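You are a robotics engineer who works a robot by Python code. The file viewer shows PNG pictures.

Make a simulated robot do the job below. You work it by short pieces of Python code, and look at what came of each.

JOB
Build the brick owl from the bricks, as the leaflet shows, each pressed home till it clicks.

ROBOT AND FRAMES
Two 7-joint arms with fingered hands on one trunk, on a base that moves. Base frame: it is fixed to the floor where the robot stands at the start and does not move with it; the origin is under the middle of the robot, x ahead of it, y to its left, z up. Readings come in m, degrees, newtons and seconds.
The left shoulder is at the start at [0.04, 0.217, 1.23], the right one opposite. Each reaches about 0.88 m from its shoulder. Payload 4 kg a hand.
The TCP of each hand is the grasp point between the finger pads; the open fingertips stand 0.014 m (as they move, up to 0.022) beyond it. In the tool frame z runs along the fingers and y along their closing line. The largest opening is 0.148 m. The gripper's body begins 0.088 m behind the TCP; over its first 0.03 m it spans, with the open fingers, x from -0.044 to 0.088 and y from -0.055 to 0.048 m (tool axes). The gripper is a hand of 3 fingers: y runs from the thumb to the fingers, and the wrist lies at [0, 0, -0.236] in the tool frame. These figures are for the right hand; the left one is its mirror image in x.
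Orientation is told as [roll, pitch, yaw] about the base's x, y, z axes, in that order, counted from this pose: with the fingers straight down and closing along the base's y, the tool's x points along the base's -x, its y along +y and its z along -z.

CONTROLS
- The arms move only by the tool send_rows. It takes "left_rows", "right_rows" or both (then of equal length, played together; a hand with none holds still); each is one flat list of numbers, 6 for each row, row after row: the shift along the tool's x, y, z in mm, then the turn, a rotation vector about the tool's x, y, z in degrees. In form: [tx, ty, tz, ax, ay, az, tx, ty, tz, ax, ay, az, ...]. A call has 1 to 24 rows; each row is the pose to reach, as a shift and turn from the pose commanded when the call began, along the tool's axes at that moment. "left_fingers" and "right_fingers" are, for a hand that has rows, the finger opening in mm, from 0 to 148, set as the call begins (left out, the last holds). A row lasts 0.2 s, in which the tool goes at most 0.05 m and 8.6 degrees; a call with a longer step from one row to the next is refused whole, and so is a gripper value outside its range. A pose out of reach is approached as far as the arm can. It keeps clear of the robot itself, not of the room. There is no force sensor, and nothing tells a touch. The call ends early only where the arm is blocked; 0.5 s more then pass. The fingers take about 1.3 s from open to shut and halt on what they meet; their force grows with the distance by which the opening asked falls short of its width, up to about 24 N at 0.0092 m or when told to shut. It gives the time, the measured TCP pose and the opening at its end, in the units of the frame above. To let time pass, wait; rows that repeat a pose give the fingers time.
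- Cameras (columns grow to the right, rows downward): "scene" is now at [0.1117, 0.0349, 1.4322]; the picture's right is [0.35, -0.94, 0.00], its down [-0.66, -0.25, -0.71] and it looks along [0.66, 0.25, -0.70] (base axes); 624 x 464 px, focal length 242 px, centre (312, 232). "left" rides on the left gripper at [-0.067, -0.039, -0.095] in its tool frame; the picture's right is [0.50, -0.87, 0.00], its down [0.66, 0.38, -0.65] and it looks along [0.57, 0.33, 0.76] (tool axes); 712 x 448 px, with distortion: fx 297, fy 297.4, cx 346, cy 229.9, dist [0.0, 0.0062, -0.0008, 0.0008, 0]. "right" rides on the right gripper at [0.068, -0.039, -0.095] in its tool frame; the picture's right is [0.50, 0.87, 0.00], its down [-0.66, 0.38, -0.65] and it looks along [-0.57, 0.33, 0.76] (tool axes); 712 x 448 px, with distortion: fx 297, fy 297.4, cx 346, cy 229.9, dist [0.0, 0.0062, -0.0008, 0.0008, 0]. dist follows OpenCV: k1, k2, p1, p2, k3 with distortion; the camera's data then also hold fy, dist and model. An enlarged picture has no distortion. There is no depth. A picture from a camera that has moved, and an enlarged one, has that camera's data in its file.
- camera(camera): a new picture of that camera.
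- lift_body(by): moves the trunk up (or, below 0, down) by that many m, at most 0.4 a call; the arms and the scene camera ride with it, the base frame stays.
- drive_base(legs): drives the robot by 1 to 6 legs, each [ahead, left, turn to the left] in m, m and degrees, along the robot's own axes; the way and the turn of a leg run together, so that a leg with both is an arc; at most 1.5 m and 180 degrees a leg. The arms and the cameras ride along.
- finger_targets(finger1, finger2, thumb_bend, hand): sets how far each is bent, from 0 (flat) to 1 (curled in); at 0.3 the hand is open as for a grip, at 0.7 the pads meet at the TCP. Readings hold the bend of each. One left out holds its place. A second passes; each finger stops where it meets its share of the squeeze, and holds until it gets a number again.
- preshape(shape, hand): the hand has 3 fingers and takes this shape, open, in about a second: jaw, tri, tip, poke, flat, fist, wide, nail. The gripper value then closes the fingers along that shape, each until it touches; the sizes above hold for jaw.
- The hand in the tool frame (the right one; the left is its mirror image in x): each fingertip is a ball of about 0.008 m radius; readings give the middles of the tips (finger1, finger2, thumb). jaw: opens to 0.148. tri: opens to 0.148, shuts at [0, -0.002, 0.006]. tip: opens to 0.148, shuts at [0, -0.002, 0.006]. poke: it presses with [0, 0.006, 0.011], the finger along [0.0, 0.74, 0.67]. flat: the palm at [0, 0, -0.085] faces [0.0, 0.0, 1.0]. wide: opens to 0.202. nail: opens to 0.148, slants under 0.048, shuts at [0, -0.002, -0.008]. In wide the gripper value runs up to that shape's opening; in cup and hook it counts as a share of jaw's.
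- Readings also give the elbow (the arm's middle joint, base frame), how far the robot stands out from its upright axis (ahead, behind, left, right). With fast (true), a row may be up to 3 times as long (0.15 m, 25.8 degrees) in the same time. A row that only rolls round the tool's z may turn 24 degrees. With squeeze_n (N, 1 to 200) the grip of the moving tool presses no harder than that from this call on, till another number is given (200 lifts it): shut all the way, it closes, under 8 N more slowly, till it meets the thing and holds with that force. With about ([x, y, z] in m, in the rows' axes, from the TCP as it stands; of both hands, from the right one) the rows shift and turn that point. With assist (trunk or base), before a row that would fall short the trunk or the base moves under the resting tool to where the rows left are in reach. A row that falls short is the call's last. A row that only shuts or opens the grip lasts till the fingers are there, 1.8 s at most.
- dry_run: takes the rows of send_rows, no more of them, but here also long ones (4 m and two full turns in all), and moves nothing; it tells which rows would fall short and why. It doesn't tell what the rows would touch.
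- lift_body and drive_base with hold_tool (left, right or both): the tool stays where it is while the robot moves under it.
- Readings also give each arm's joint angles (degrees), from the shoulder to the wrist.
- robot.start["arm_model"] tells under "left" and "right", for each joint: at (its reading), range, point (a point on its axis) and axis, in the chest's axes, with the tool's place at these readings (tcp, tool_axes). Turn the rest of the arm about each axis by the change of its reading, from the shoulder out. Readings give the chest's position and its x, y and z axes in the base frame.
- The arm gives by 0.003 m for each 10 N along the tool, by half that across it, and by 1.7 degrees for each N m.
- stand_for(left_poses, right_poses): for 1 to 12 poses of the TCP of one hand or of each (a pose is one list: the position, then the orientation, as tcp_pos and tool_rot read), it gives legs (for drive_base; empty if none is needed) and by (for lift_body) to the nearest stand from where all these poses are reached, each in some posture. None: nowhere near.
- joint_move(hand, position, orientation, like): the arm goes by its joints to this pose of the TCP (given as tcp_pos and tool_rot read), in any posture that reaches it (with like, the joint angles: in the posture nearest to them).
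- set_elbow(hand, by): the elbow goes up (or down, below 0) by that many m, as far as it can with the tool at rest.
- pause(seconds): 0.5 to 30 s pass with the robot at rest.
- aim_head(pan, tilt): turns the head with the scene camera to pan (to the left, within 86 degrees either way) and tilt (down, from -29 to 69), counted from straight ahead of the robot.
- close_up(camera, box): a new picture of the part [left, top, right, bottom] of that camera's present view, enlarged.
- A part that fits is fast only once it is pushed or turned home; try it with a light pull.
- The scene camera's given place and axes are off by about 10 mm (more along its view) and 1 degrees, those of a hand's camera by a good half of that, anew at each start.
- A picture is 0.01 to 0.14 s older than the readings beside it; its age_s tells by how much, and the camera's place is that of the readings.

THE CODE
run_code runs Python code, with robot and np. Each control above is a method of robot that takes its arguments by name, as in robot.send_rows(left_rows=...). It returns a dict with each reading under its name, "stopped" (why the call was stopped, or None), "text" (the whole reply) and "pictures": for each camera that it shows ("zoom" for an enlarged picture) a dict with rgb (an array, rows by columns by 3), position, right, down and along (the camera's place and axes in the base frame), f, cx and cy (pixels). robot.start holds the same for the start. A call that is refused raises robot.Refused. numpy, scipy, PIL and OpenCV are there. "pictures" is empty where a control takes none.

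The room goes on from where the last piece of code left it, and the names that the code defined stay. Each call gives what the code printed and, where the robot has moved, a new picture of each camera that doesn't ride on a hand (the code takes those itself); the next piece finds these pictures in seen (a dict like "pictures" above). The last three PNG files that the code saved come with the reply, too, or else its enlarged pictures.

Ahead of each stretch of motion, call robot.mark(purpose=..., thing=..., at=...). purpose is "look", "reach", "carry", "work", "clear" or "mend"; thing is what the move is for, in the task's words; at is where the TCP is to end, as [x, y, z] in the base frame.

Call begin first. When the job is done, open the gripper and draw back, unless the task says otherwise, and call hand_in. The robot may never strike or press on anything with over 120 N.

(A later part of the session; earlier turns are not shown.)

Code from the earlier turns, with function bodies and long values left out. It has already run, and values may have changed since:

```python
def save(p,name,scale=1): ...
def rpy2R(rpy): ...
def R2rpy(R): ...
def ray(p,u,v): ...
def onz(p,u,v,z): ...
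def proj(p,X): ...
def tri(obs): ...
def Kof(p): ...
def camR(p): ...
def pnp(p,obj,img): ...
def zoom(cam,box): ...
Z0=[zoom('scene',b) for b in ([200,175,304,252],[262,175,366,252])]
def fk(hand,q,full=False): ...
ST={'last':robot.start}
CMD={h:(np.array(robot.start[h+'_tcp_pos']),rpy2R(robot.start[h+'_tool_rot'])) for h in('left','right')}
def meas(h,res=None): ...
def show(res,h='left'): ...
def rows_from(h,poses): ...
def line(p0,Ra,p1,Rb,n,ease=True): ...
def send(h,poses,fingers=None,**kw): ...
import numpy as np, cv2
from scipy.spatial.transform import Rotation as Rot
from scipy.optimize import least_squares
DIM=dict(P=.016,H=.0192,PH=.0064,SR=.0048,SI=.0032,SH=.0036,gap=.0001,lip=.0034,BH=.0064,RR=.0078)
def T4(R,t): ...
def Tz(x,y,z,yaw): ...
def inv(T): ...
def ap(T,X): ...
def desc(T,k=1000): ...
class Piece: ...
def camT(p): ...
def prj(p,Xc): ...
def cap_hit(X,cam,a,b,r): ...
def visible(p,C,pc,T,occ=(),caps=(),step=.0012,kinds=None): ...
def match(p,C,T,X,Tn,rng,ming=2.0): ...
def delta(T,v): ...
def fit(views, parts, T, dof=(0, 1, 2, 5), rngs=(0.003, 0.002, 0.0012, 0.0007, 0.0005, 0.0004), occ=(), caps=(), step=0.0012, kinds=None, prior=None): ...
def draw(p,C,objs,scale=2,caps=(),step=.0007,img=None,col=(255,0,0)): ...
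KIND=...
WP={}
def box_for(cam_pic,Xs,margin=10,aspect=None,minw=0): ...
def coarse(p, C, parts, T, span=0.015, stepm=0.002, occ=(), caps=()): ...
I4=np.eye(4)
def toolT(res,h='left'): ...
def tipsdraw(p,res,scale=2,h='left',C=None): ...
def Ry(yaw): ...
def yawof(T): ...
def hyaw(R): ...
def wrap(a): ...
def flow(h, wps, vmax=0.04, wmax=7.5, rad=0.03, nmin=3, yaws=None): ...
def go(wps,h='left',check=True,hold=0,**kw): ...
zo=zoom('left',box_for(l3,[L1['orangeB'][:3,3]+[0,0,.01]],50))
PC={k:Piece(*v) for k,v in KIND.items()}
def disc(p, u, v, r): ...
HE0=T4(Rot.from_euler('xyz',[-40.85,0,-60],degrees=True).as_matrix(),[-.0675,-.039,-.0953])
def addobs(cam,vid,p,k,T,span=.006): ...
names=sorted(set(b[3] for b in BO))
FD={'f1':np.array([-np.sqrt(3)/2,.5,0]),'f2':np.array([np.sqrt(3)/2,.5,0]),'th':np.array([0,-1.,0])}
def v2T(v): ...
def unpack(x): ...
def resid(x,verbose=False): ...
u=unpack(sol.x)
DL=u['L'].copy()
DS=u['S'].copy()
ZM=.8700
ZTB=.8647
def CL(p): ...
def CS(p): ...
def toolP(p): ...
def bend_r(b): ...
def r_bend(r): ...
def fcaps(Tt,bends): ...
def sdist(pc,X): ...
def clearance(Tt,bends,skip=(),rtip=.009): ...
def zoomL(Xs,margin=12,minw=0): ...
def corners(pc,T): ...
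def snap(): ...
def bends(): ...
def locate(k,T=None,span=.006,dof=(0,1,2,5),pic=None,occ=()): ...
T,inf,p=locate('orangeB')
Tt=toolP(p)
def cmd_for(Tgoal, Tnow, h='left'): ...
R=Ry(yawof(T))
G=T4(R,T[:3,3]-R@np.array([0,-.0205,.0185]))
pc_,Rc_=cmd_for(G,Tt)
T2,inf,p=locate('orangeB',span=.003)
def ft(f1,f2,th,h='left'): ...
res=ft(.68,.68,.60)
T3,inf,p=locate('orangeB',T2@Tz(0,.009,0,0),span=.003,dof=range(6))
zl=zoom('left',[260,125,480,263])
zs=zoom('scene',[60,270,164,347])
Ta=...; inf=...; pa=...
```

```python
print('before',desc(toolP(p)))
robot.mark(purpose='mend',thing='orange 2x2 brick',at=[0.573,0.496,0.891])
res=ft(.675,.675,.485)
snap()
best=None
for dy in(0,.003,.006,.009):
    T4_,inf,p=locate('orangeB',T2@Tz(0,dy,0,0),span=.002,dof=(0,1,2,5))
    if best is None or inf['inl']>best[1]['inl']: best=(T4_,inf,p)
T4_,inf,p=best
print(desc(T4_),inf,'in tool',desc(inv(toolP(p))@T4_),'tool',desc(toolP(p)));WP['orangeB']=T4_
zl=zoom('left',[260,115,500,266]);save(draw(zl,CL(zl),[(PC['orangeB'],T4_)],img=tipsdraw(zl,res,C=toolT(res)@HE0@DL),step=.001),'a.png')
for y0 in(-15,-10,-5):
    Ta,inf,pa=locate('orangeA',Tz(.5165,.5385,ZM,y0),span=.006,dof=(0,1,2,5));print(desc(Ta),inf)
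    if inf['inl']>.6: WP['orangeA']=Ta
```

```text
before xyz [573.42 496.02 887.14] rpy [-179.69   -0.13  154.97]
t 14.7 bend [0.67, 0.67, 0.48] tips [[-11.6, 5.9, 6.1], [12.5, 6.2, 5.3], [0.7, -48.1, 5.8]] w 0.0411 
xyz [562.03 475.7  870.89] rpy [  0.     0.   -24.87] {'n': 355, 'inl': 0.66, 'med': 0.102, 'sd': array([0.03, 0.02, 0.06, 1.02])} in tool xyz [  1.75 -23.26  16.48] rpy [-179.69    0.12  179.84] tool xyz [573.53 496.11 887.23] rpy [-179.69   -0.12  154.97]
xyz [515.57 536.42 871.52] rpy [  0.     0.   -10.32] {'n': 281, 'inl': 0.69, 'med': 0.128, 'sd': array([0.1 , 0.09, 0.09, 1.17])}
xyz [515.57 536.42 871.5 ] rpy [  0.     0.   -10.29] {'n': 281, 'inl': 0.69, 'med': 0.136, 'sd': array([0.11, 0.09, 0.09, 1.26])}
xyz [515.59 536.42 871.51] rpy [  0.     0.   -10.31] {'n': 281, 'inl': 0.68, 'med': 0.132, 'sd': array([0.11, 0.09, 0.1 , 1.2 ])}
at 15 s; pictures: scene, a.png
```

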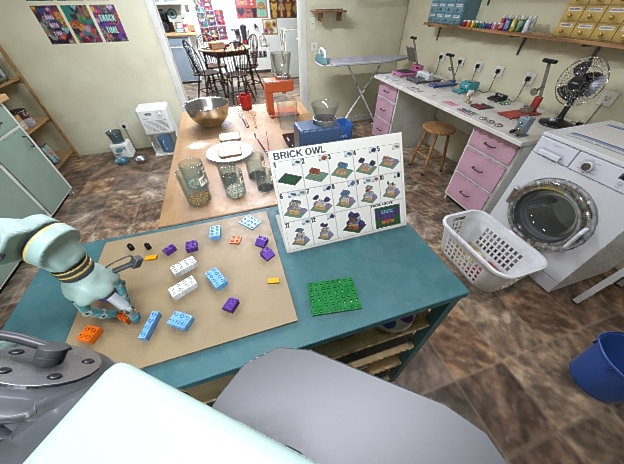

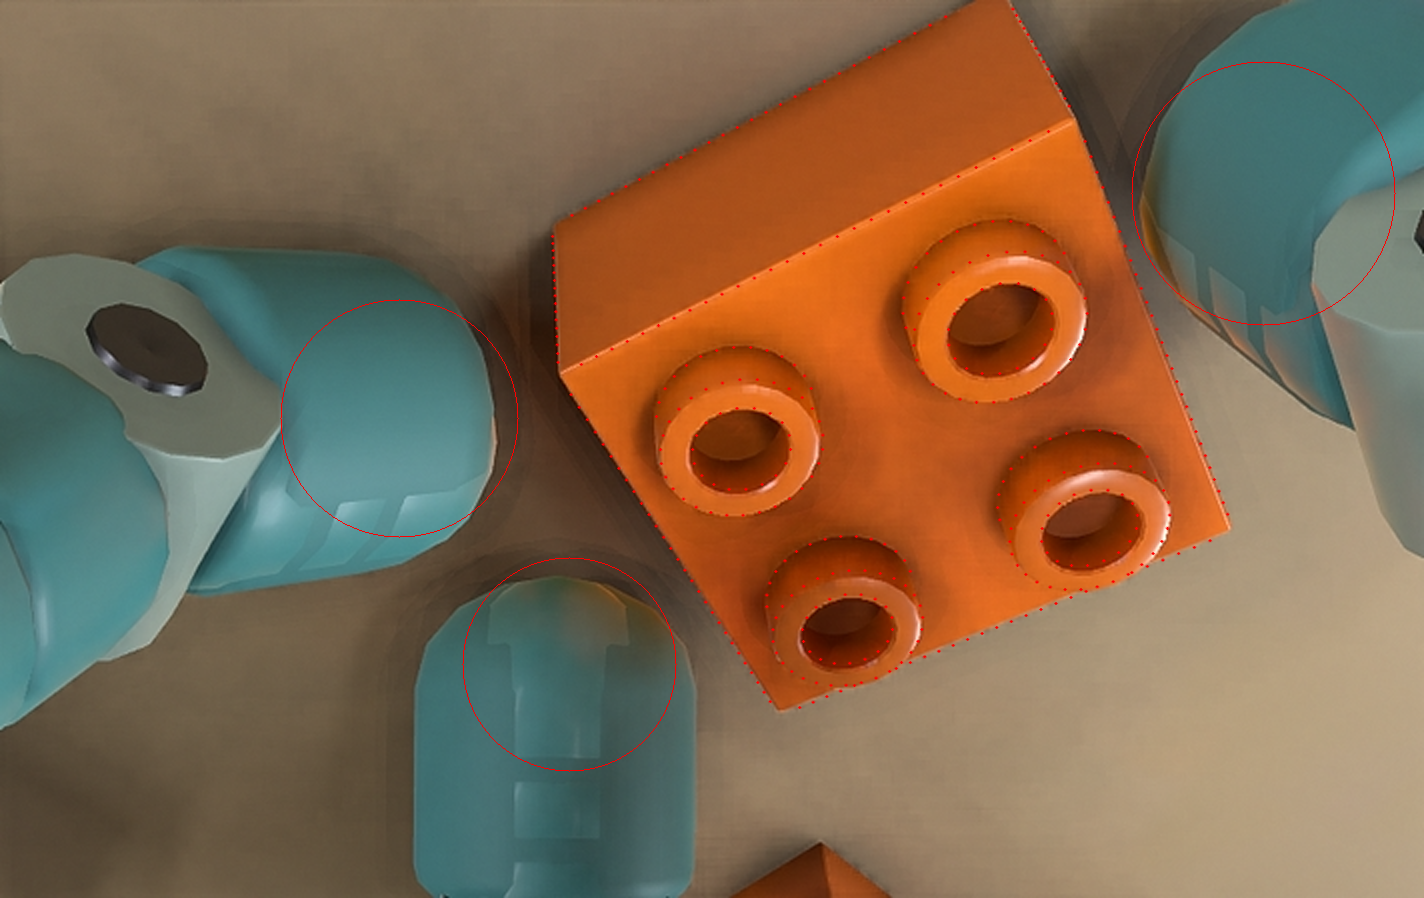

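```python
def dimfit(data,keys,D0,kind=('brick',2,2),rounds=4,rg=.0005):
    D=dict(D0);Ts=[d[2].copy() for d in data]
    for it in range(rounds):
        pc=Piece(*kind,D=D);M=[]
        for (p,C,_,caps),T in zip(data,Ts):
            cl=ap(inv(T),C[:3,3]);X,Tn,K=pc.samples(cl,.0006);Xv,Tv,Kv=visible(p,C,pc,T,(),caps,.0006)
            dX=[]
            for k in keys:
                D2=dict(D);D2[k]+=1e-7;X2=Piece(*kind,D=D2).samples(cl,.0006)[0];dX.append((X2-X)/1e-7 if len(X2)==len(X) else X*0)
            from scipy.spatial import cKDTree
            idx=cKDTree(X).query(Xv)[1];dX=np.array(dX)[:,idx];ppm=p['f']/np.linalg.norm(cl)
            e,n,w,off=match(p,C,T,Xv,Tv,rg*ppm);M.append((p,inv(C),Xv,dX,e,n,w,ppm,Kv))
        def rs(x):
            o=[]
            for i,(p,Ci,X,dX,e,n,w,ppm,Kv) in enumerate(M):
                T=delta(Ts[i],x[len(keys)+6*i:][:6]*1e-3);Y=X+np.tensordot(x[:len(keys)]*1e-3,dX,1)
                o.append(((prj(p,ap(Ci@T,Y))-e)*n).sum(1)*w/ppm*1e3)
            return np.concatenate(o)
        s_=least_squares(rs,np.zeros(len(keys)+6*len(data)),loss='cauchy',f_scale=.08)
        for j,k in enumerate(keys): D[k]+=s_.x[j]*1e-3
        Ts=[delta(T,s_.x[len(keys)+6*i:][:6]*1e-3) for i,T in enumerate(Ts)]
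    r_=rs(s_.x);K=np.concatenate([m[8] for m in M])
    print({k:round(D[k]*1e3,2) for k in keys},{k:np.round(np.percentile(r_[K==k],[10,50,90]),2).tolist() for k in set(K)})
    return D,Ts
cp=fcaps(toolP(p),bends())
data=[(zo,CL(zo),WP['orangeB']@I4,()),(p,CL(p),T4_,cp),(pa,CL(pa),WP['orangeA'],cp)]
To,_=fit([(zo,CL(zo))],[(PC['orangeB'],I4)],Tz(.56287,.47623,.87026,-24.67));data[0]=(zo,CL(zo),To,())
D,Ts=dimfit(data,['gap','H','SH','SR','SI'],DIM)
for T in Ts: print(desc(T))
print(desc(inv(toolP(p))@Ts[1]))
pc=Piece('brick',2,2,D=D);save(draw(p,CL(p),[(pc,Ts[1])],step=.0008),'a.png')
```

```text
{'gap': np.float64(0.1), 'H': np.float64(19.02), 'SH': np.float64(4.25), 'SR': np.float64(4.64), 'SI': np.float64(2.96)} {np.str_('top'): [-0.07, 0.01, 0.06], np.str_('so'): [-0.09, 0.01, 0.1], np.str_('bot'): [-0.03, 0.0, 0.02], np.str_('sb'): [-0.21, -0.03, 0.13], np.str_('si'): [-0.1, -0.0, 0.1], np.str_('side'): [-0.06, 0.03, 0.1]}
xyz [562.85 476.23 870.28] rpy [ -0.07   0.17 -24.62]
xyz [561.98 475.61 870.9 ] rpy [ -0.36   0.28 -24.74]
xyz [514.63 537.16 870.48] rpy [ -0.19   0.12 -10.22]
xyz [  1.76 -23.37  16.46] rpy [179.95  -0.16 179.71]
at 15 s; pictures: a.png
```

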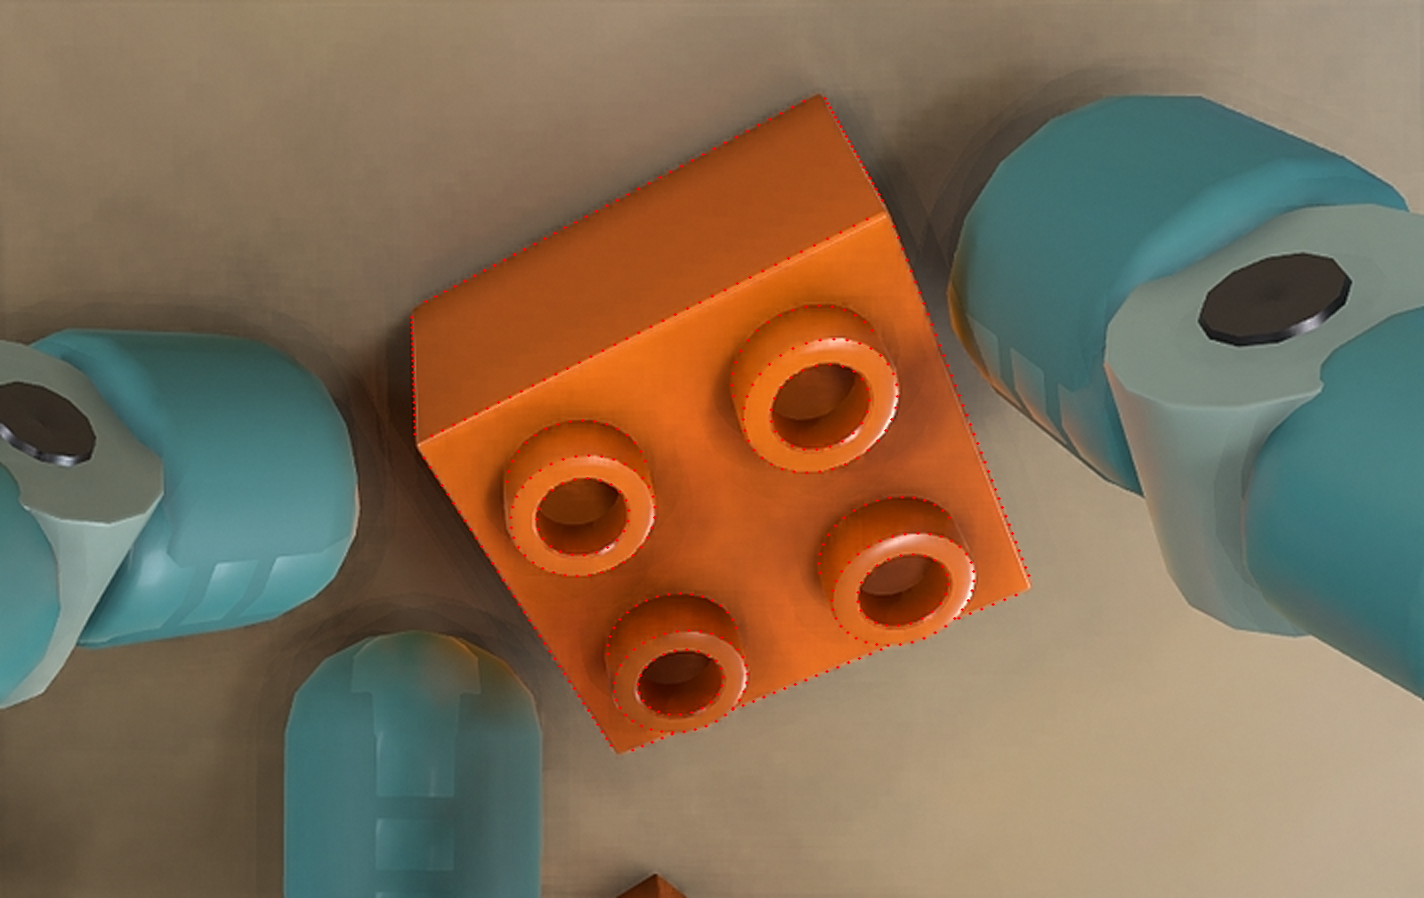

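```python
DIM.update(SH=.0041,SR=.00468,SI=.00296);PC={k:Piece(*v) for k,v in KIND.items()}
WP['orangeA']=Tz(.5146,.5371,ZM,-10.2);ZM=.8703
def toolmove(d,h='left',n=2,rot=(0,0,0),**kw):
    p0,R0_=CMD[h];return send(h,line(p0,R0_,p0+R0_@np.array(d),R0_@Rot.from_rotvec(rot,degrees=True).as_matrix(),n),**kw)
robot.mark(purpose='reach',thing='orange 2x2 brick',at=[0.570,0.492,0.892])
res=toolmove([.0016,-.0046,-.0045]);show(res)
res=ft(.68,.68,.555)
snap();Tt=toolP(ST['lpic'])
FLIP=T4(np.diag([-1.,1,-1]),[0,0,0])
def inhand(k,Hguess,span=.003,dof=range(6),pic=None):
    Tt=toolP(ST['lpic']);T,inf,p=locate(k,Tt@Hguess,span=span,dof=dof,pic=pic);H=inv(toolP(p))@T
    e=Rot.from_matrix(FLIP[:3,:3]@H[:3,:3]);zt=H[:3,2]
    print(k,'in tool',np.round(H[:3,3]*1e3,2),'lean x,y',np.round(np.degrees(zt[:2]),2),'yaw',round(yawof(FLIP@H),2),inf['inl'],inf['med'],inf['n'])
    return H,inf,p
H,inf,p=inhand('orangeB',T4(FLIP[:3,:3],[0,-.015,.02]))
save(draw(p,CL(p),[(PC['orangeB'],toolP(p)@H)],img=tipsdraw(p,res,C=toolT(res)@HE0@DL),step=.001),'a.png')
```

```text
t 15.9 stopped None | left [0.5689, 0.4929, 0.8929] [-0.2, -0.1, -24.5] w 0.041 bend [0.67, 0.67, 0.48] q [36.0, 110.6, -76.5, 115.0, -104.5, 56.3, -101.1]
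t 16.8 bend [0.68, 0.68, 0.54] tips [[-10.2, 5.6, 5.7], [9.8, 6.6, 6.3], [-0.1, -36.1, 6.2]] w 0.0301 
orangeB in tool [  0.02 -15.53  22.07] lean x,y [-0.48  0.02] yaw -1.16 0.92 0.056 321
at 17 s; pictures: scene, a.png
```

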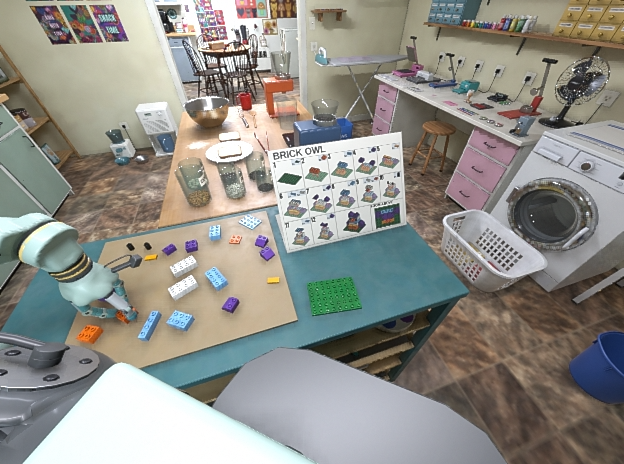

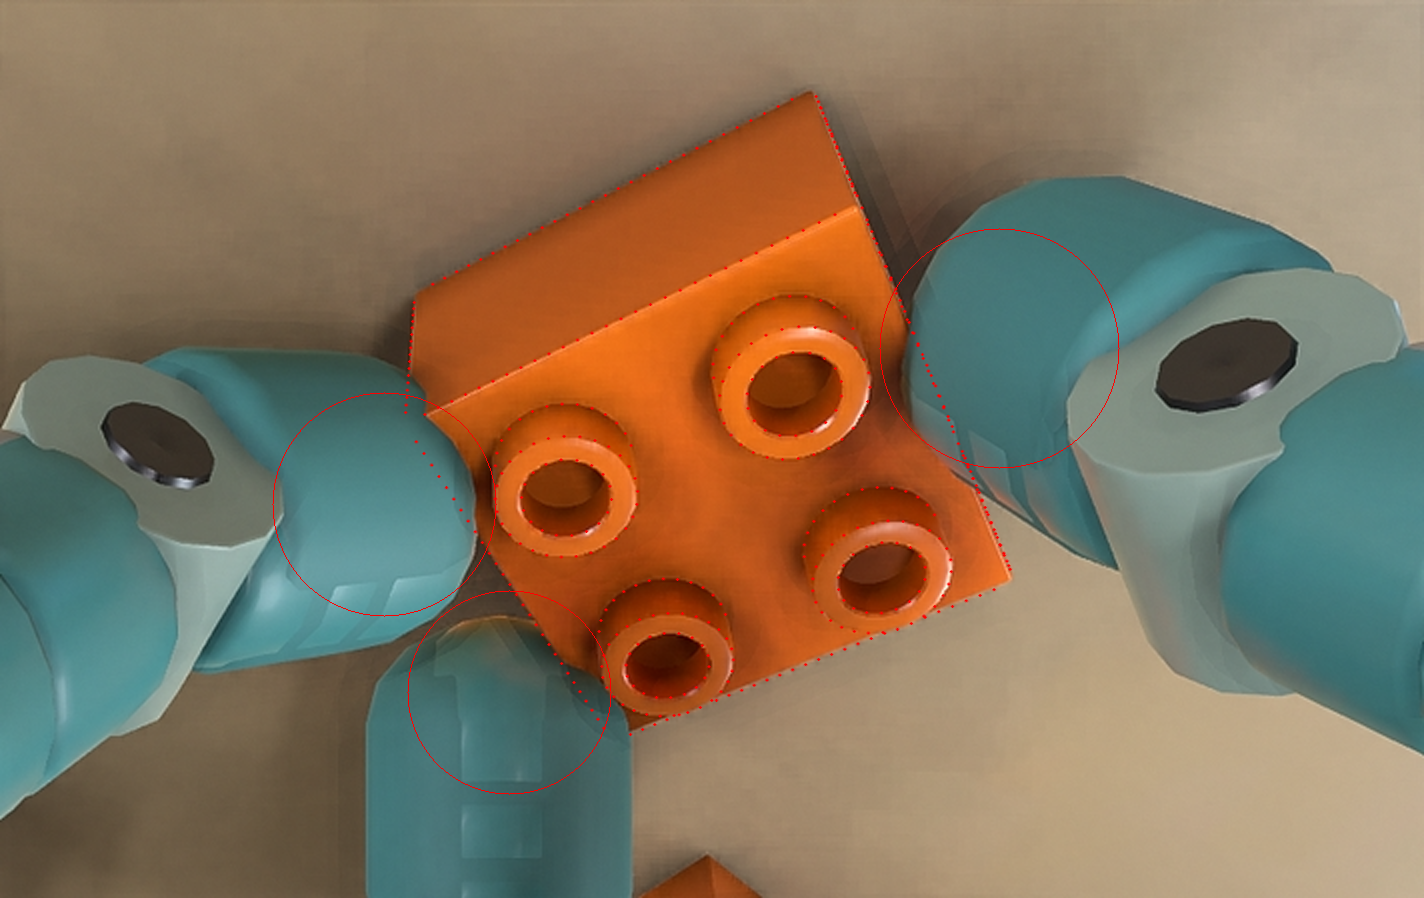

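```python
P=.016;BHt=.0192
def cell(i0,j0,ni,nj,z,yaw=0): return Tz((i0+(ni-1)/2-3.5)*P,(j0+(nj-1)/2-2.5)*P,z,yaw)
SLOT=dict(o1=cell(2,1,2,2,0),o2=cell(4,1,2,2,0),b24=cell(2,3,4,2,0),pL=cell(0,3,2,2,0),pR=cell(6,3,2,2,0),
 t1=cell(2,1,2,1,BHt),t2=cell(4,1,2,1,BHt),b14=cell(2,4,4,1,BHt),w1=cell(2,2,4,2,BHt),wingL=cell(0,3,2,2,BHt,180),wingR=cell(6,3,2,2,BHt,0),
 bL=cell(2,2,2,3,2*BHt,90),bR=cell(4,2,2,3,2*BHt,90),w2=cell(2,3,4,2,3*BHt),beak=cell(3,1,2,2,3*BHt),eyeL=cell(2,2,1,1,3*BHt),eyeR=cell(5,2,1,1,3*BHt),
 top=cell(2,2,4,3,4*BHt),earL=cell(2,2,2,2,4*BHt+.0064,0),earR=cell(4,2,2,2,4*BHt+.0064,180))
ST['TP']=Tz(WP['base'][0,3],WP['base'][1,3],ZTB+.0064,-82.3)   # plate frame: middle of its top face
BUILT={}
def parts(): return [(PC['base'],Tz(0,0,-PC['base'].h,0))]+[(PC[k],T) for k,T in BUILT.items()]
ST['H']=H
S=SLOT['o1']
G=ST['TP']@S@Tz(0,0,.025,0)@inv(H);print(desc(G),hyaw(G[:3,:3]))
p0,Rc=CMD['left'];Rg=Rot.from_euler('z',wrap(hyaw(G[:3,:3])-hyaw(Rc)),degrees=True).as_matrix()@Rc
robot.mark(purpose='carry',thing='orange 2x2 brick',at=[float(x) for x in G[:3,3]-[0,0,.025]])
res=go([([p0[0],p0[1],.955],Rc),([G[0,3],G[1,3],.955],Rg),(G[:3,3],Rg)]);show(res)
del WP['orangeB']
save(snap(),'a.png',1.8)
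```

```text
xyz [608.79 -15.27 918.17] rpy [179.98   0.48  98.86] -81.13798434067456
t 21.3 stopped None | left [0.6091, -0.0164, 0.918] [-0.1, 0.0, -81.0] w 0.0282 bend [0.68, 0.68, 0.55] q [69.5, 32.1, -77.5, 115.3, -147.3, 121.8, -110.9]
at 21 s; pictures: scene, a.png
```

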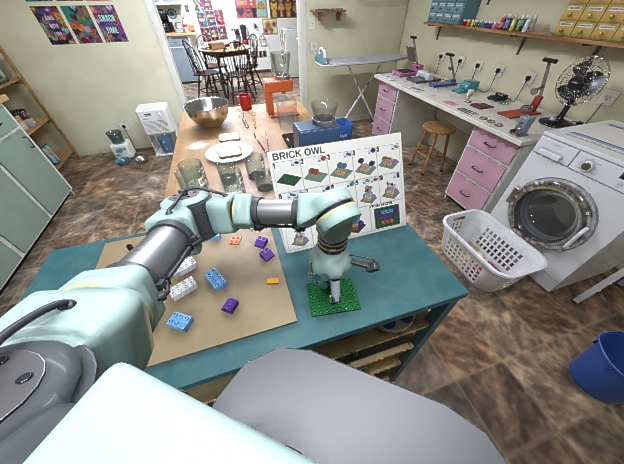

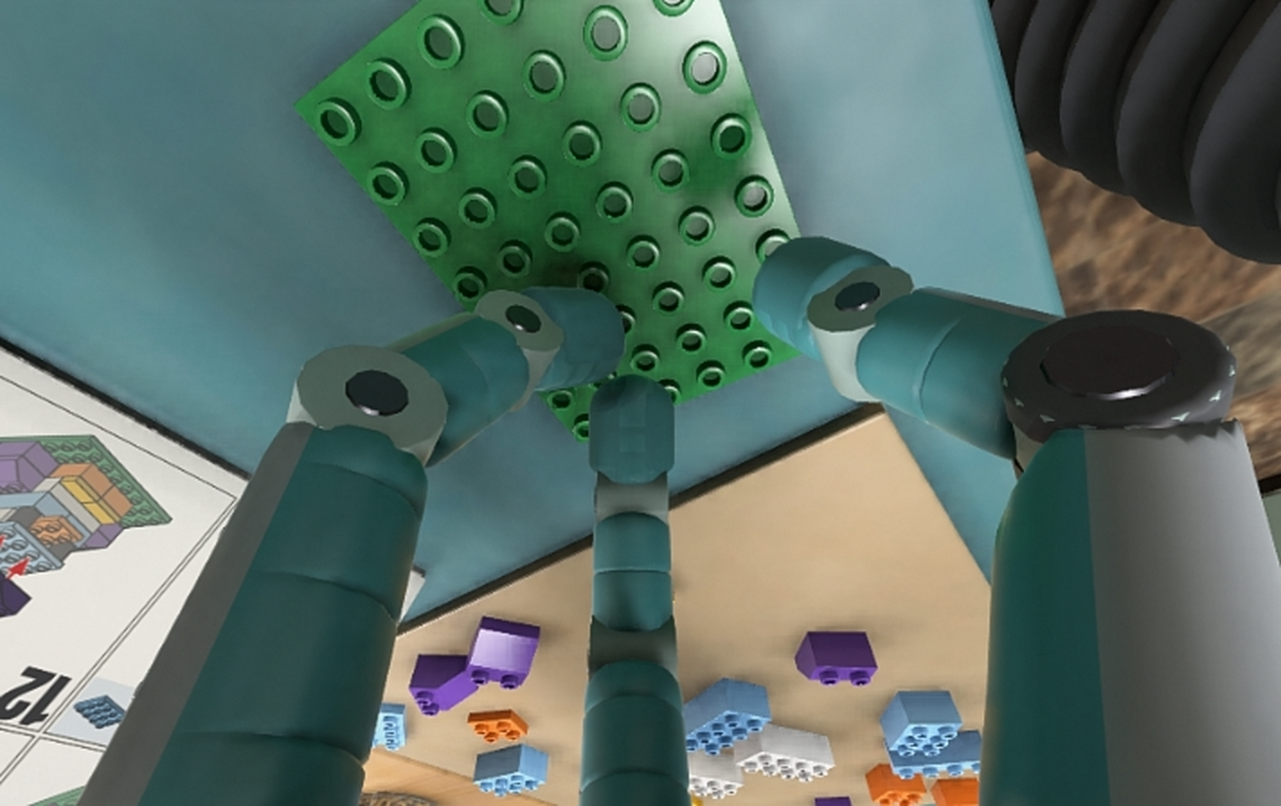

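```python
print(ST['last']['left_fingertips'])
z1=zoom('left',[440,360,580,448]);C=CL(z1)
save(draw(z1,C,[(PC['orangeB'],Tz(.5667,.4815,ZM,-25.7)),(PC['orangeA'],WP['orangeA']),(PC['b14'],WP['b14']),(PC['b23A'],WP['b23A'])],step=.002),'a.png')
zb=zoom('left',[130,0,560,270]);C=CL(zb);cp=fcaps(toolP(zb),bends())
TPn=coarse(zb,C,parts(),ST['TP'],span=.006,caps=cp)
TPn,inf=fit([(zb,C)],parts(),TPn,dof=range(6),caps=cp,rngs=(.002,.0012,.0007,.0005,.0004));print(desc(TPn),inf)
save(draw(zb,C,[(pc,TPn@T) for pc,T in parts()],caps=cp,step=.001),'b.png')
LV2=dict(pic=ST['lpic'],zb=zb,z1=z1,res=ST['last'],zm=zoom('left',[190,330,380,448]),zm2=zoom('left',[370,330,560,448]))
```

```text
[[-0.0102, 0.0056, 0.0057], [0.0096, 0.0065, 0.0063], [-0.0002, -0.0365, 0.0056]]
xyz [613.8  -29.34 869.12] rpy [ -0.39  -0.07 -81.7 ] {'n': 1798, 'inl': 0.8, 'med': 0.091, 'sd': array([0.01, 0.01, 0.03, 0.62, 0.9 , 0.26])}
at 21 s; pictures: a.png, b.png
```

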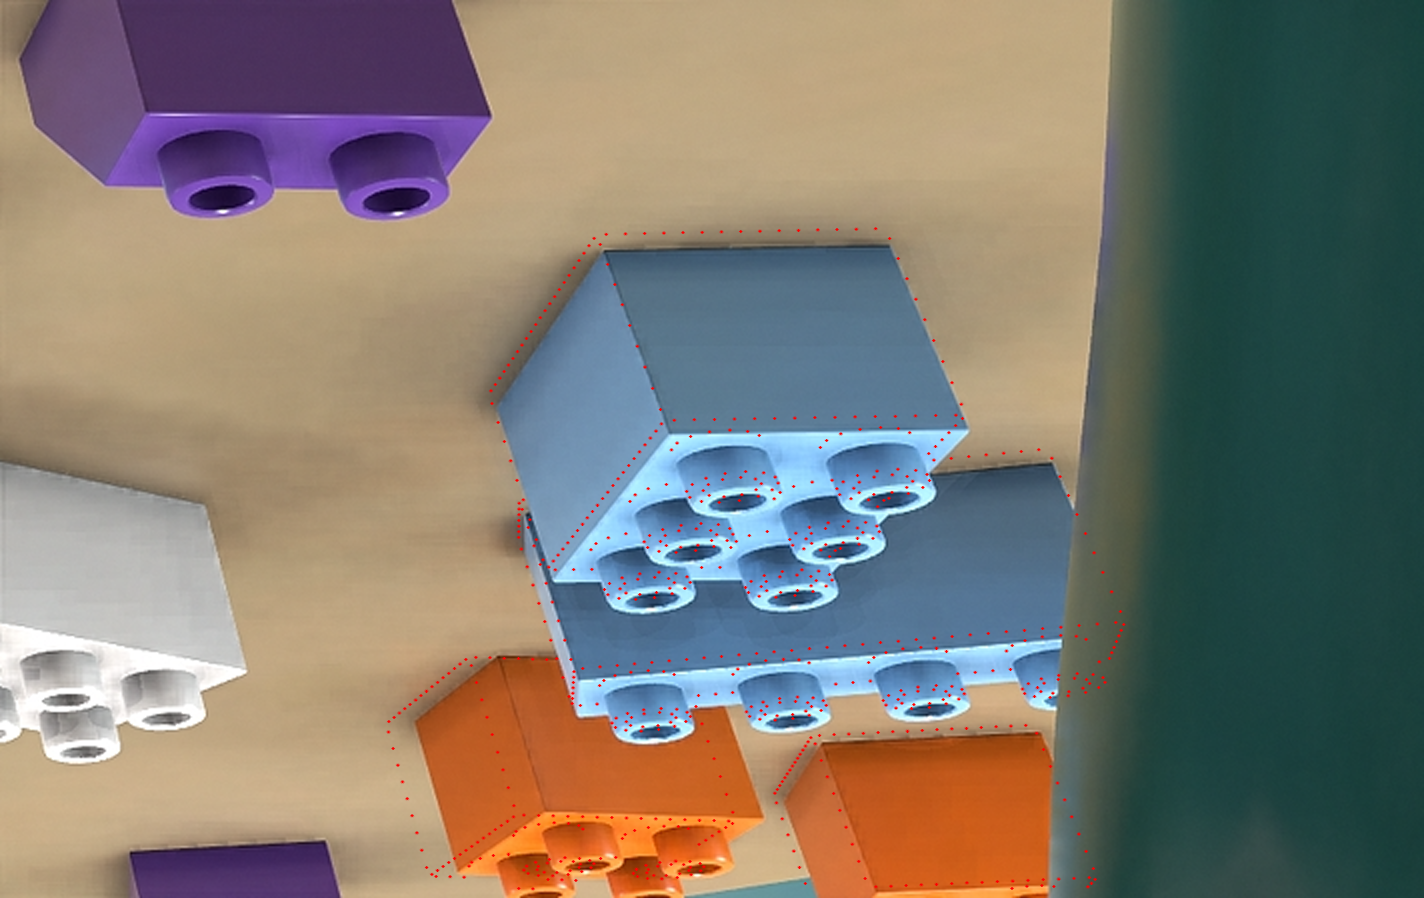

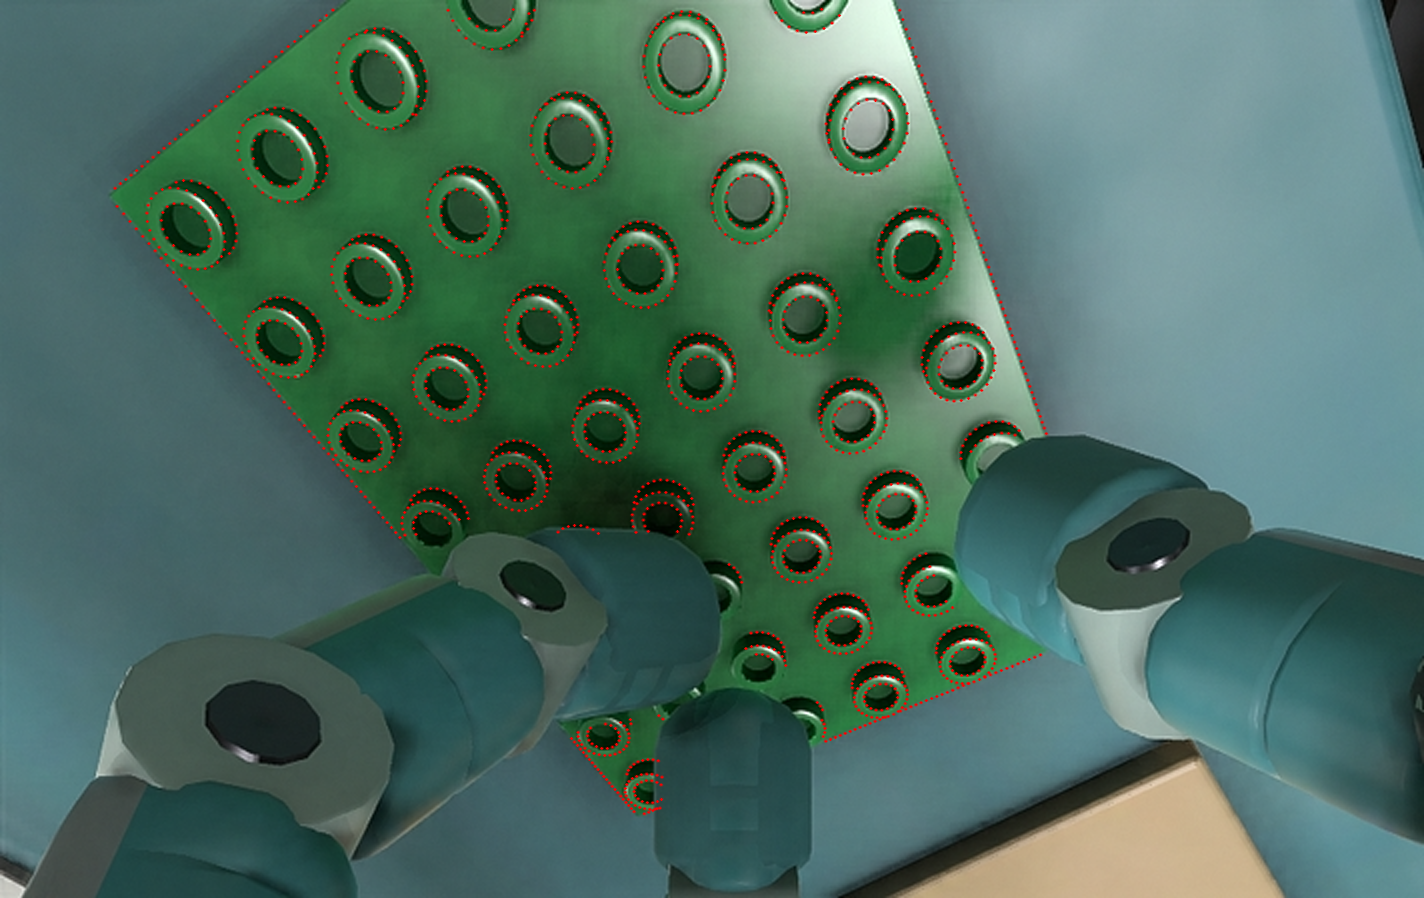

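```python
ST['TP']=Tz(*TPn[:3,3],yawof(TPn))
WP['orangeB']=Tz(.5645,.479,ZM,-26)
robot.mark(purpose='mend',thing='orange 2x2 brick',at=[0.571,0.496,0.891])
res=ft(.675,.675,.49)
R=Ry(-26);pg=WP['orangeB'][:3,3]-R@np.array([0,-.0195,0]);p0,Rc=CMD['left']
res=go([([p0[0],p0[1]+.03,.95],Rc),([pg[0],pg[1]-.02,.95],R),([pg[0],pg[1],.925],R)]);show(res)
snap();best=None
for dyaw in(-8,0,8):
    T,inf,p=locate('orangeB',WP['orangeB']@Tz(0,0,0,dyaw),span=.007)
    if best is None or inf['inl']>best[1]['inl']: best=(T,inf,p)
T,inf,p=best;print(desc(T),inf,'in tool',desc(inv(toolP(p))@T));WP['orangeB']=T
save(draw(p,CL(p),[(PC['orangeB'],T)],step=.001,scale=1),'a.png')
```

```text
t 22.2 bend [0.67, 0.67, 0.49] tips [[-10.7, 7.0, 6.4], [12.3, 5.8, 7.3], [-0.1, -46.9, 6.5]] w 0.0393 
t 26.8 stopped None | left [0.5721, 0.497, 0.9245] [0.0, 0.0, -26.1] w 0.0394 bend [0.67, 0.67, 0.49] q [51.1, 112.0, -80.9, 115.2, -107.9, 69.7, -109.2]
xyz [562.95 477.45 870.04] rpy [  0.     0.   -25.76] {'n': 351, 'inl': 0.93, 'med': 0.069, 'sd': array([0.03, 0.02, 0.08, 0.87])} in tool xyz [  0.18 -20.82  52.94] rpy [-179.91    0.1   179.83]
at 27 s; pictures: scene, a.png
```

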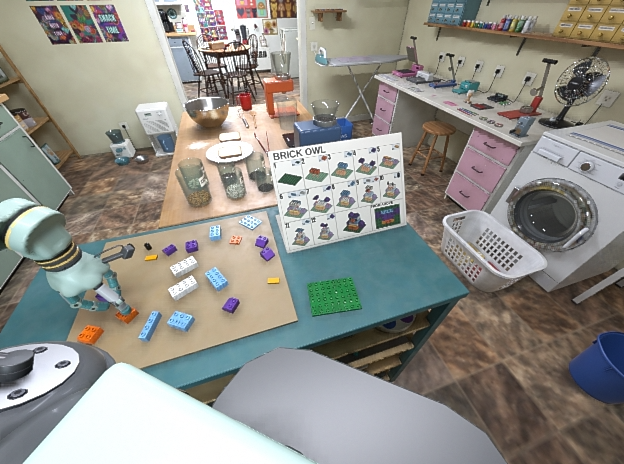

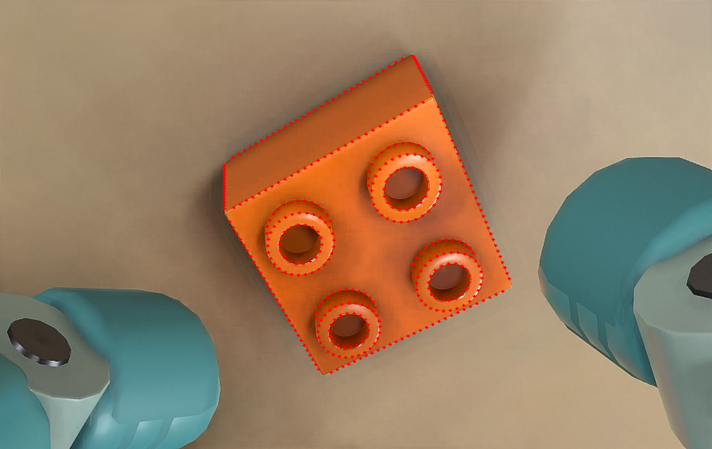

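```python
def descend(k,Hd,p,via=.012,vmax=.018):
    # bring the tool so that piece k stands at Hd in the tool frame
    G=WP[k]@inv(Hd);print('goal',desc(G),clearance(G,bends(),rtip=.008));pc_,Rc_=cmd_for(G,toolP(p))
    res=go([(pc_+[0,0,max(via,(CMD['left'][0][2]-pc_[2])*.6)],Rc_),(pc_,Rc_)],vmax=vmax,rad=.008);show(res);return res
descend('orangeB',T4(FLIP[:3,:3],[0,-.018,.0200]),p)
res=ft(.68,.68,.585)
snap();H,inf,p=inhand('orangeB',T4(FLIP[:3,:3],[0,-.0135,.0185]))
res=toolmove([0,0,-.015],n=2);show(res)
snap();H,inf,p=inhand('orangeB',H)
save(draw(p,CL(p),[(PC['orangeB'],toolP(p)@H)],img=tipsdraw(p,res,C=toolT(res)@HE0@DL),step=.001),'a.png')
```

```text
goal xyz [570.78 493.66 890.04] rpy [-180.      0.    154.24] {'orangeB': np.float64(0.9)}
t 27.9 stopped None | left [0.5715, 0.4951, 0.8935] [-0.1, 0.0, -26.1] w 0.0394 bend [0.67, 0.67, 0.49] q [50.3, 109.2, -85.3, 114.1, -109.3, 64.2, -105.4]
t 29.3 bend [0.67, 0.67, 0.58] tips [[-9.6, 6.8, 7.1], [9.8, 7.1, 6.1], [0.0, -33.2, 6.7]] w 0.0262 
orangeB in tool [  0.38 -12.74  20.27] lean x,y [-0.34  1.79] yaw 0.22 0.93 0.053 291
t 30.4 stopped None | left [0.5726, 0.4937, 0.9065] [0.0, 0.0, -26.1] w 0.0242 bend [0.68, 0.68, 0.57] q [50.1, 110.6, -82.9, 115.0, -108.7, 66.4, -106.7]
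orangeB in tool [ -0.25 -14.81  19.26] lean x,y [0.79 6.65] yaw -0.35 0.94 0.051 294
at 30 s; pictures: scene, a.png
```

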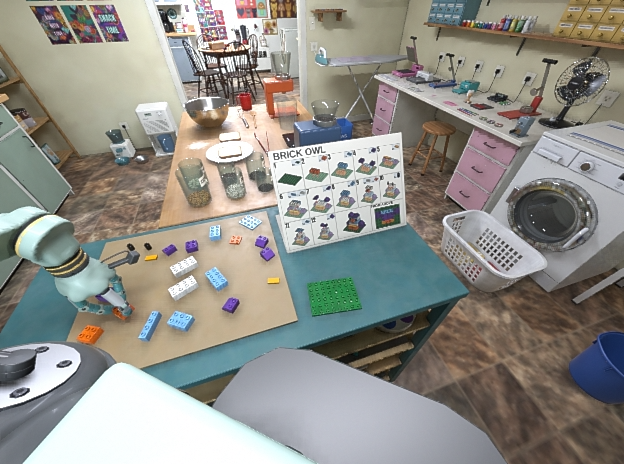

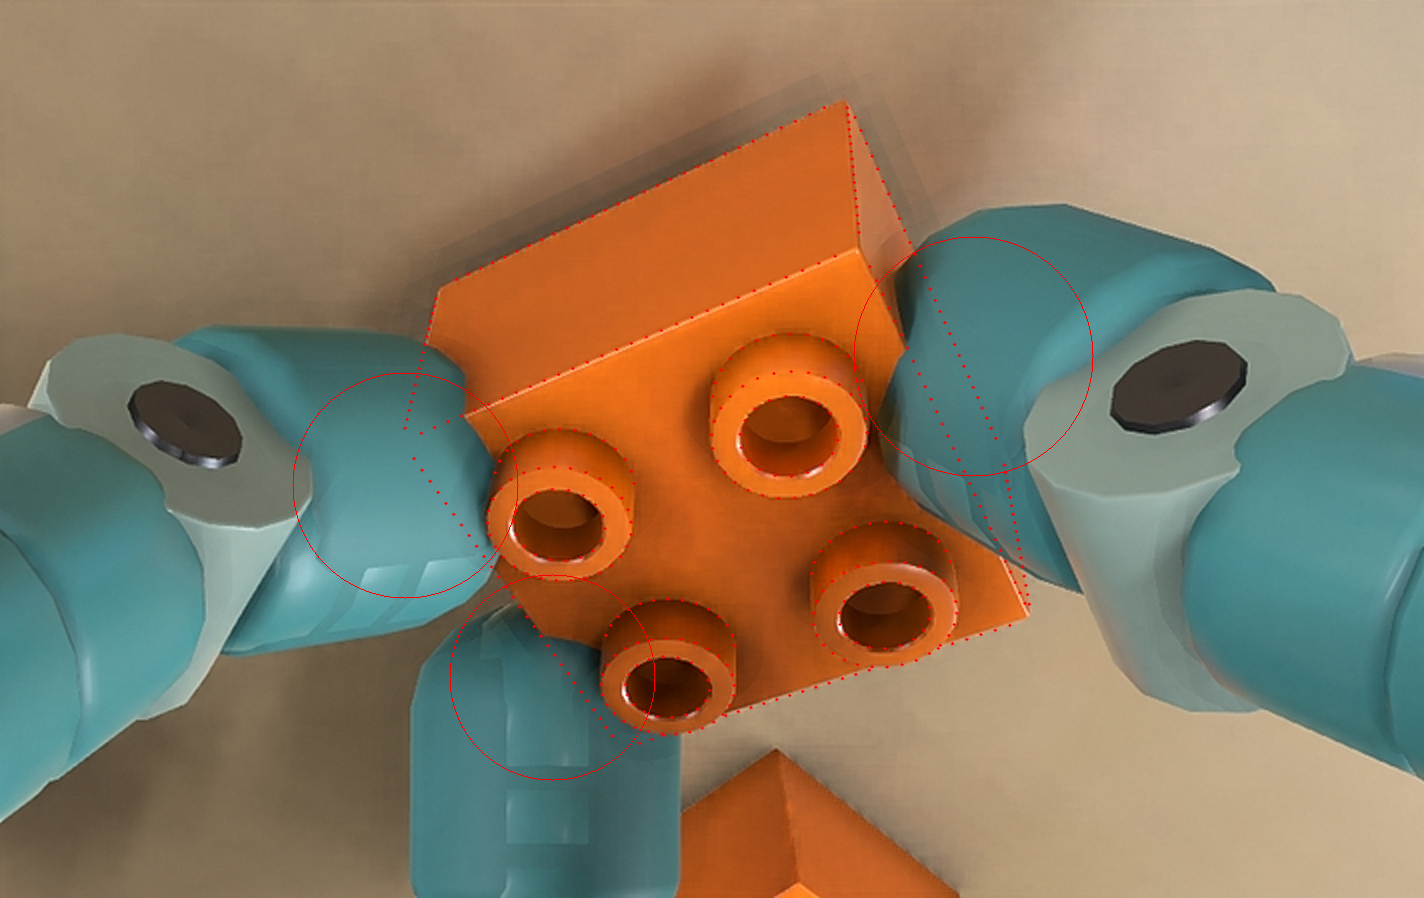

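```python
del WP['orangeB'];ST['H']=H
def carry(k,S,hover=.014,zt=.955,lift=None):
    G=ST['TP']@S@Tz(0,0,hover,0)@inv(ST['H']);p0,Rc=CMD['left'];Rg=G[:3,:3]
    robot.mark(purpose='carry',thing=THING[k],at=[float(x) for x in G[:3,3]-[0,0,hover]])
    z1=max(zt,G[2,3]+.03)
    res=go([([p0[0],p0[1],zt],Rc),([G[0,3],G[1,3],z1],Rg),(G[:3,3],Rg)]);show(res);return res
THING=dict(orangeA='orange 2x2 brick',orangeB='orange 2x2 brick',purpA='purple 2x2 brick',purpB='purple 2x2 brick',blk1='black round brick',blk2='black round brick',tileA='yellow 1x2 tile',tileB='yellow 1x2 tile',
 slopeA='purple slope brick',slopeB='purple slope brick',slopeC='purple slope brick',slopeD='purple slope brick',whiteA='white 2x4 brick',whiteB='white 2x4 brick',b14='blue 1x4 brick',b23A='blue 2x3 brick',b23B='blue 2x3 brick',p34='blue 3x4 plate',p22='orange 2x2 plate',b24='blue 2x4 brick')
def see_struct(occ=(),span=.004,show_=None):
    zb=zoom('left',[120,0,590,296]);C=CL(zb);cp=fcaps(toolP(zb),bends());T=ST['TP']
    if span: T=coarse(zb,C,parts(),T,span=span,caps=cp,occ=occ)
    T,inf=fit([(zb,C)],parts(),T,dof=range(6),caps=cp,occ=occ,rngs=(.0015,.001,.0006,.0005,.0004),step=.0015)
    ST['TPm']=T;ST['TP']=Tz(*T[:3,3],yawof(T));ST['zb']=zb
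    return T,inf,zb
def rel(k,S,span=.003,draw_=True,sspan=.004,Hg=None):
    snap();H,inf,p=inhand(k,ST['H'] if Hg is None else Hg,span=span);ST['H']=H;Tb=toolP(p)@H
    T,inf2,zb=see_struct(occ=[(PC[k],Tb)],span=sspan)
    E=inv(T@S)@Tb
    print('  plate',desc(T),inf2['inl'],inf2['med'],'| piece vs slot',desc(E),'| cmd-tool',np.round((CMD['left'][0]-toolP(p)[:3,3])*1e3,1))
    if draw_:
        ob=[(pc,T@Tp) for pc,Tp in parts()]+[(PC[k],Tb)];cp=fcaps(toolP(p),bends())
        save(draw(zb,CL(zb),ob,caps=cp,step=.0015,scale=1.6),'a.png');save(draw(p,CL(p),ob,caps=cp,step=.0015,scale=1.6),'b.png')
    ST['E']=E;ST['Tt']=toolP(p);ST['Tb']=Tb;ST['p']=p;ST['Tt_in_P']=inv(T)@toolP(p)
    return E
S=SLOT['o1'];carry('orangeB',S);E=rel('orangeB',S)
```

```text
t 35.3 stopped None | left [0.6094, -0.0136, 0.9038] [6.7, 0.8, -80.9] w 0.0245 bend [0.68, 0.68, 0.58] q [74.4, 31.3, -87.9, 118.8, -149.3, 116.5, -101.2]
orangeB in tool [ -0.44 -14.79  19.85] lean x,y [0.71 4.93] yaw -0.64 0.96 0.049 281
  plate xyz [614.18 -30.25 869.  ] rpy [ -0.19   0.01 -81.82] 0.82 0.088 | piece vs slot xyz [-0.02  1.43 13.62] rpy [2.02 0.04 0.11] | cmd-tool [-1.7  0.4 -0.2]
at 35 s; pictures: scene, a.png, b.png
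```

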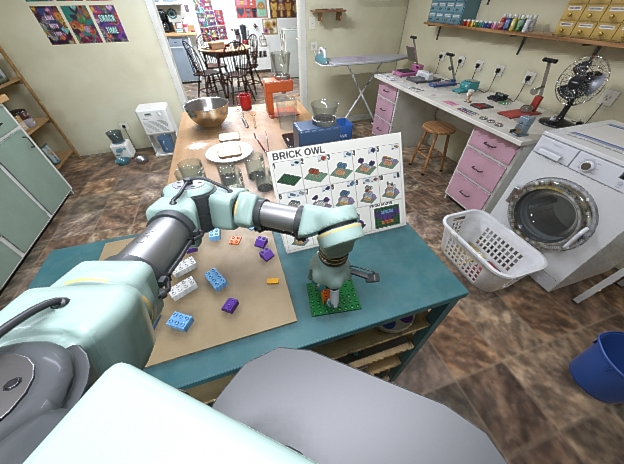

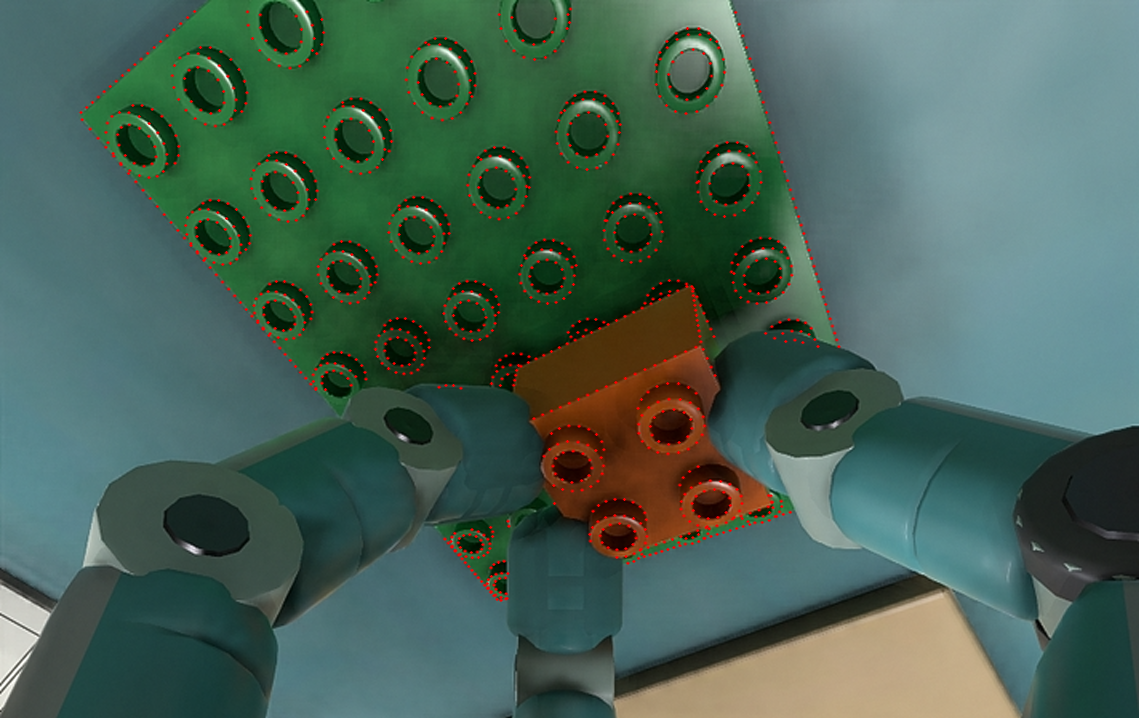

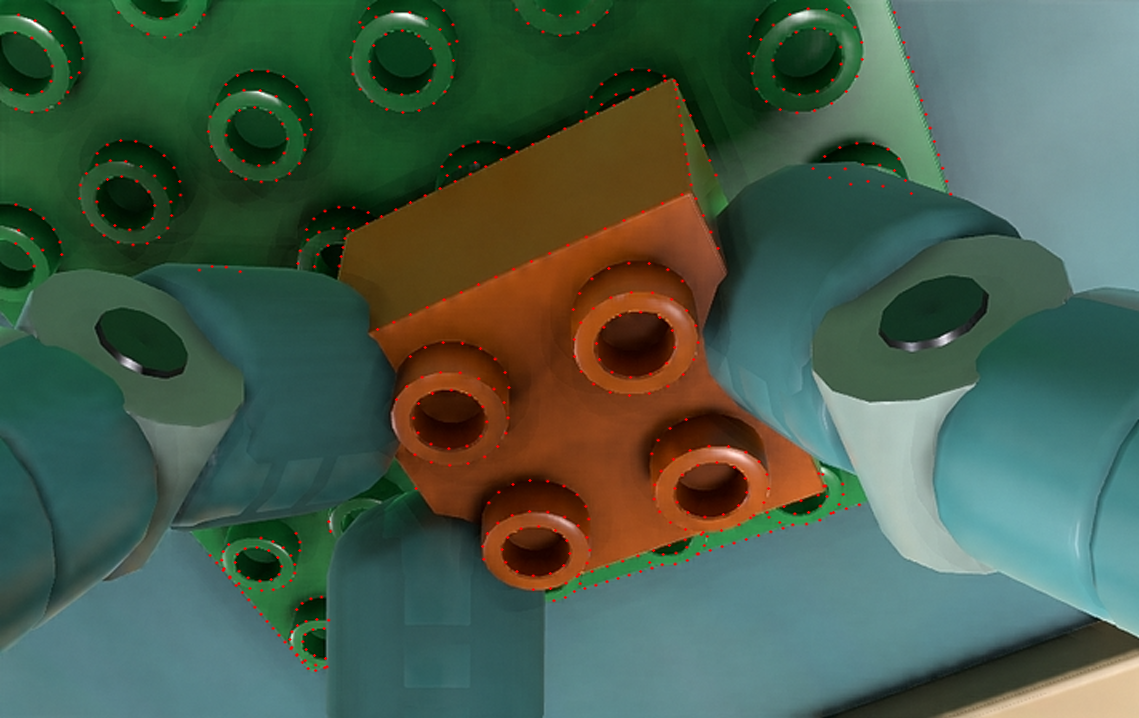

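```python
def cmdT(h='left'): return T4(CMD[h][1],CMD[h][0])
def nudge(S,h,n=2,off=(0,0),rot=True):
    Gp=S@Tz(off[0],off[1],h,0)@inv(ST['H'])
    if not rot:
        Tb=ST['Tt_in_P']@ST['H'];Gp=ST['Tt_in_P'].copy();Gp[:3,3]+=(S@Tz(off[0],off[1],h,0))[:3,3]-Tb[:3,3]
    G=cmdT()@inv(ST['Tt_in_P'])@Gp;p0,Rc=CMD['left']
    res=send('left',line(p0,Rc,G[:3,3],G[:3,:3],n));show(res);return res
def vmove(dz,n=2,**kw):
    p0,Rc=CMD['left'];res=send('left',line(p0,Rc,p0+[0,0,dz],Rc,n),**kw);print('cmd z %.1f'%(CMD['left'][0][2]*1e3),end=' ');show(res);return res
nudge(S,.0055);E=rel('orangeB',S,span=.001,sspan=0 if False else .003)
```

```text
t 36.2 stopped None | left [0.6083, -0.0139, 0.8957] [4.8, 0.8, -81.3] w 0.0245 bend [0.68, 0.68, 0.58] q [72.9, 31.6, -87.3, 117.2, -147.9, 114.8, -102.5]
orangeB in tool [ -0.43 -14.8   19.82] lean x,y [0.68 4.94] yaw -0.62 0.94 0.053 282
  plate xyz [614.42 -29.07 869.08] rpy [ -0.29   0.08 -81.67] 0.79 0.088 | piece vs slot xyz [ 0.45 -0.23  5.51] rpy [ 0.04  0.03 -0.19] | cmd-tool [-1.8 -0.2 -0.3]
at 36 s; pictures: scene, a.png, b.png
```

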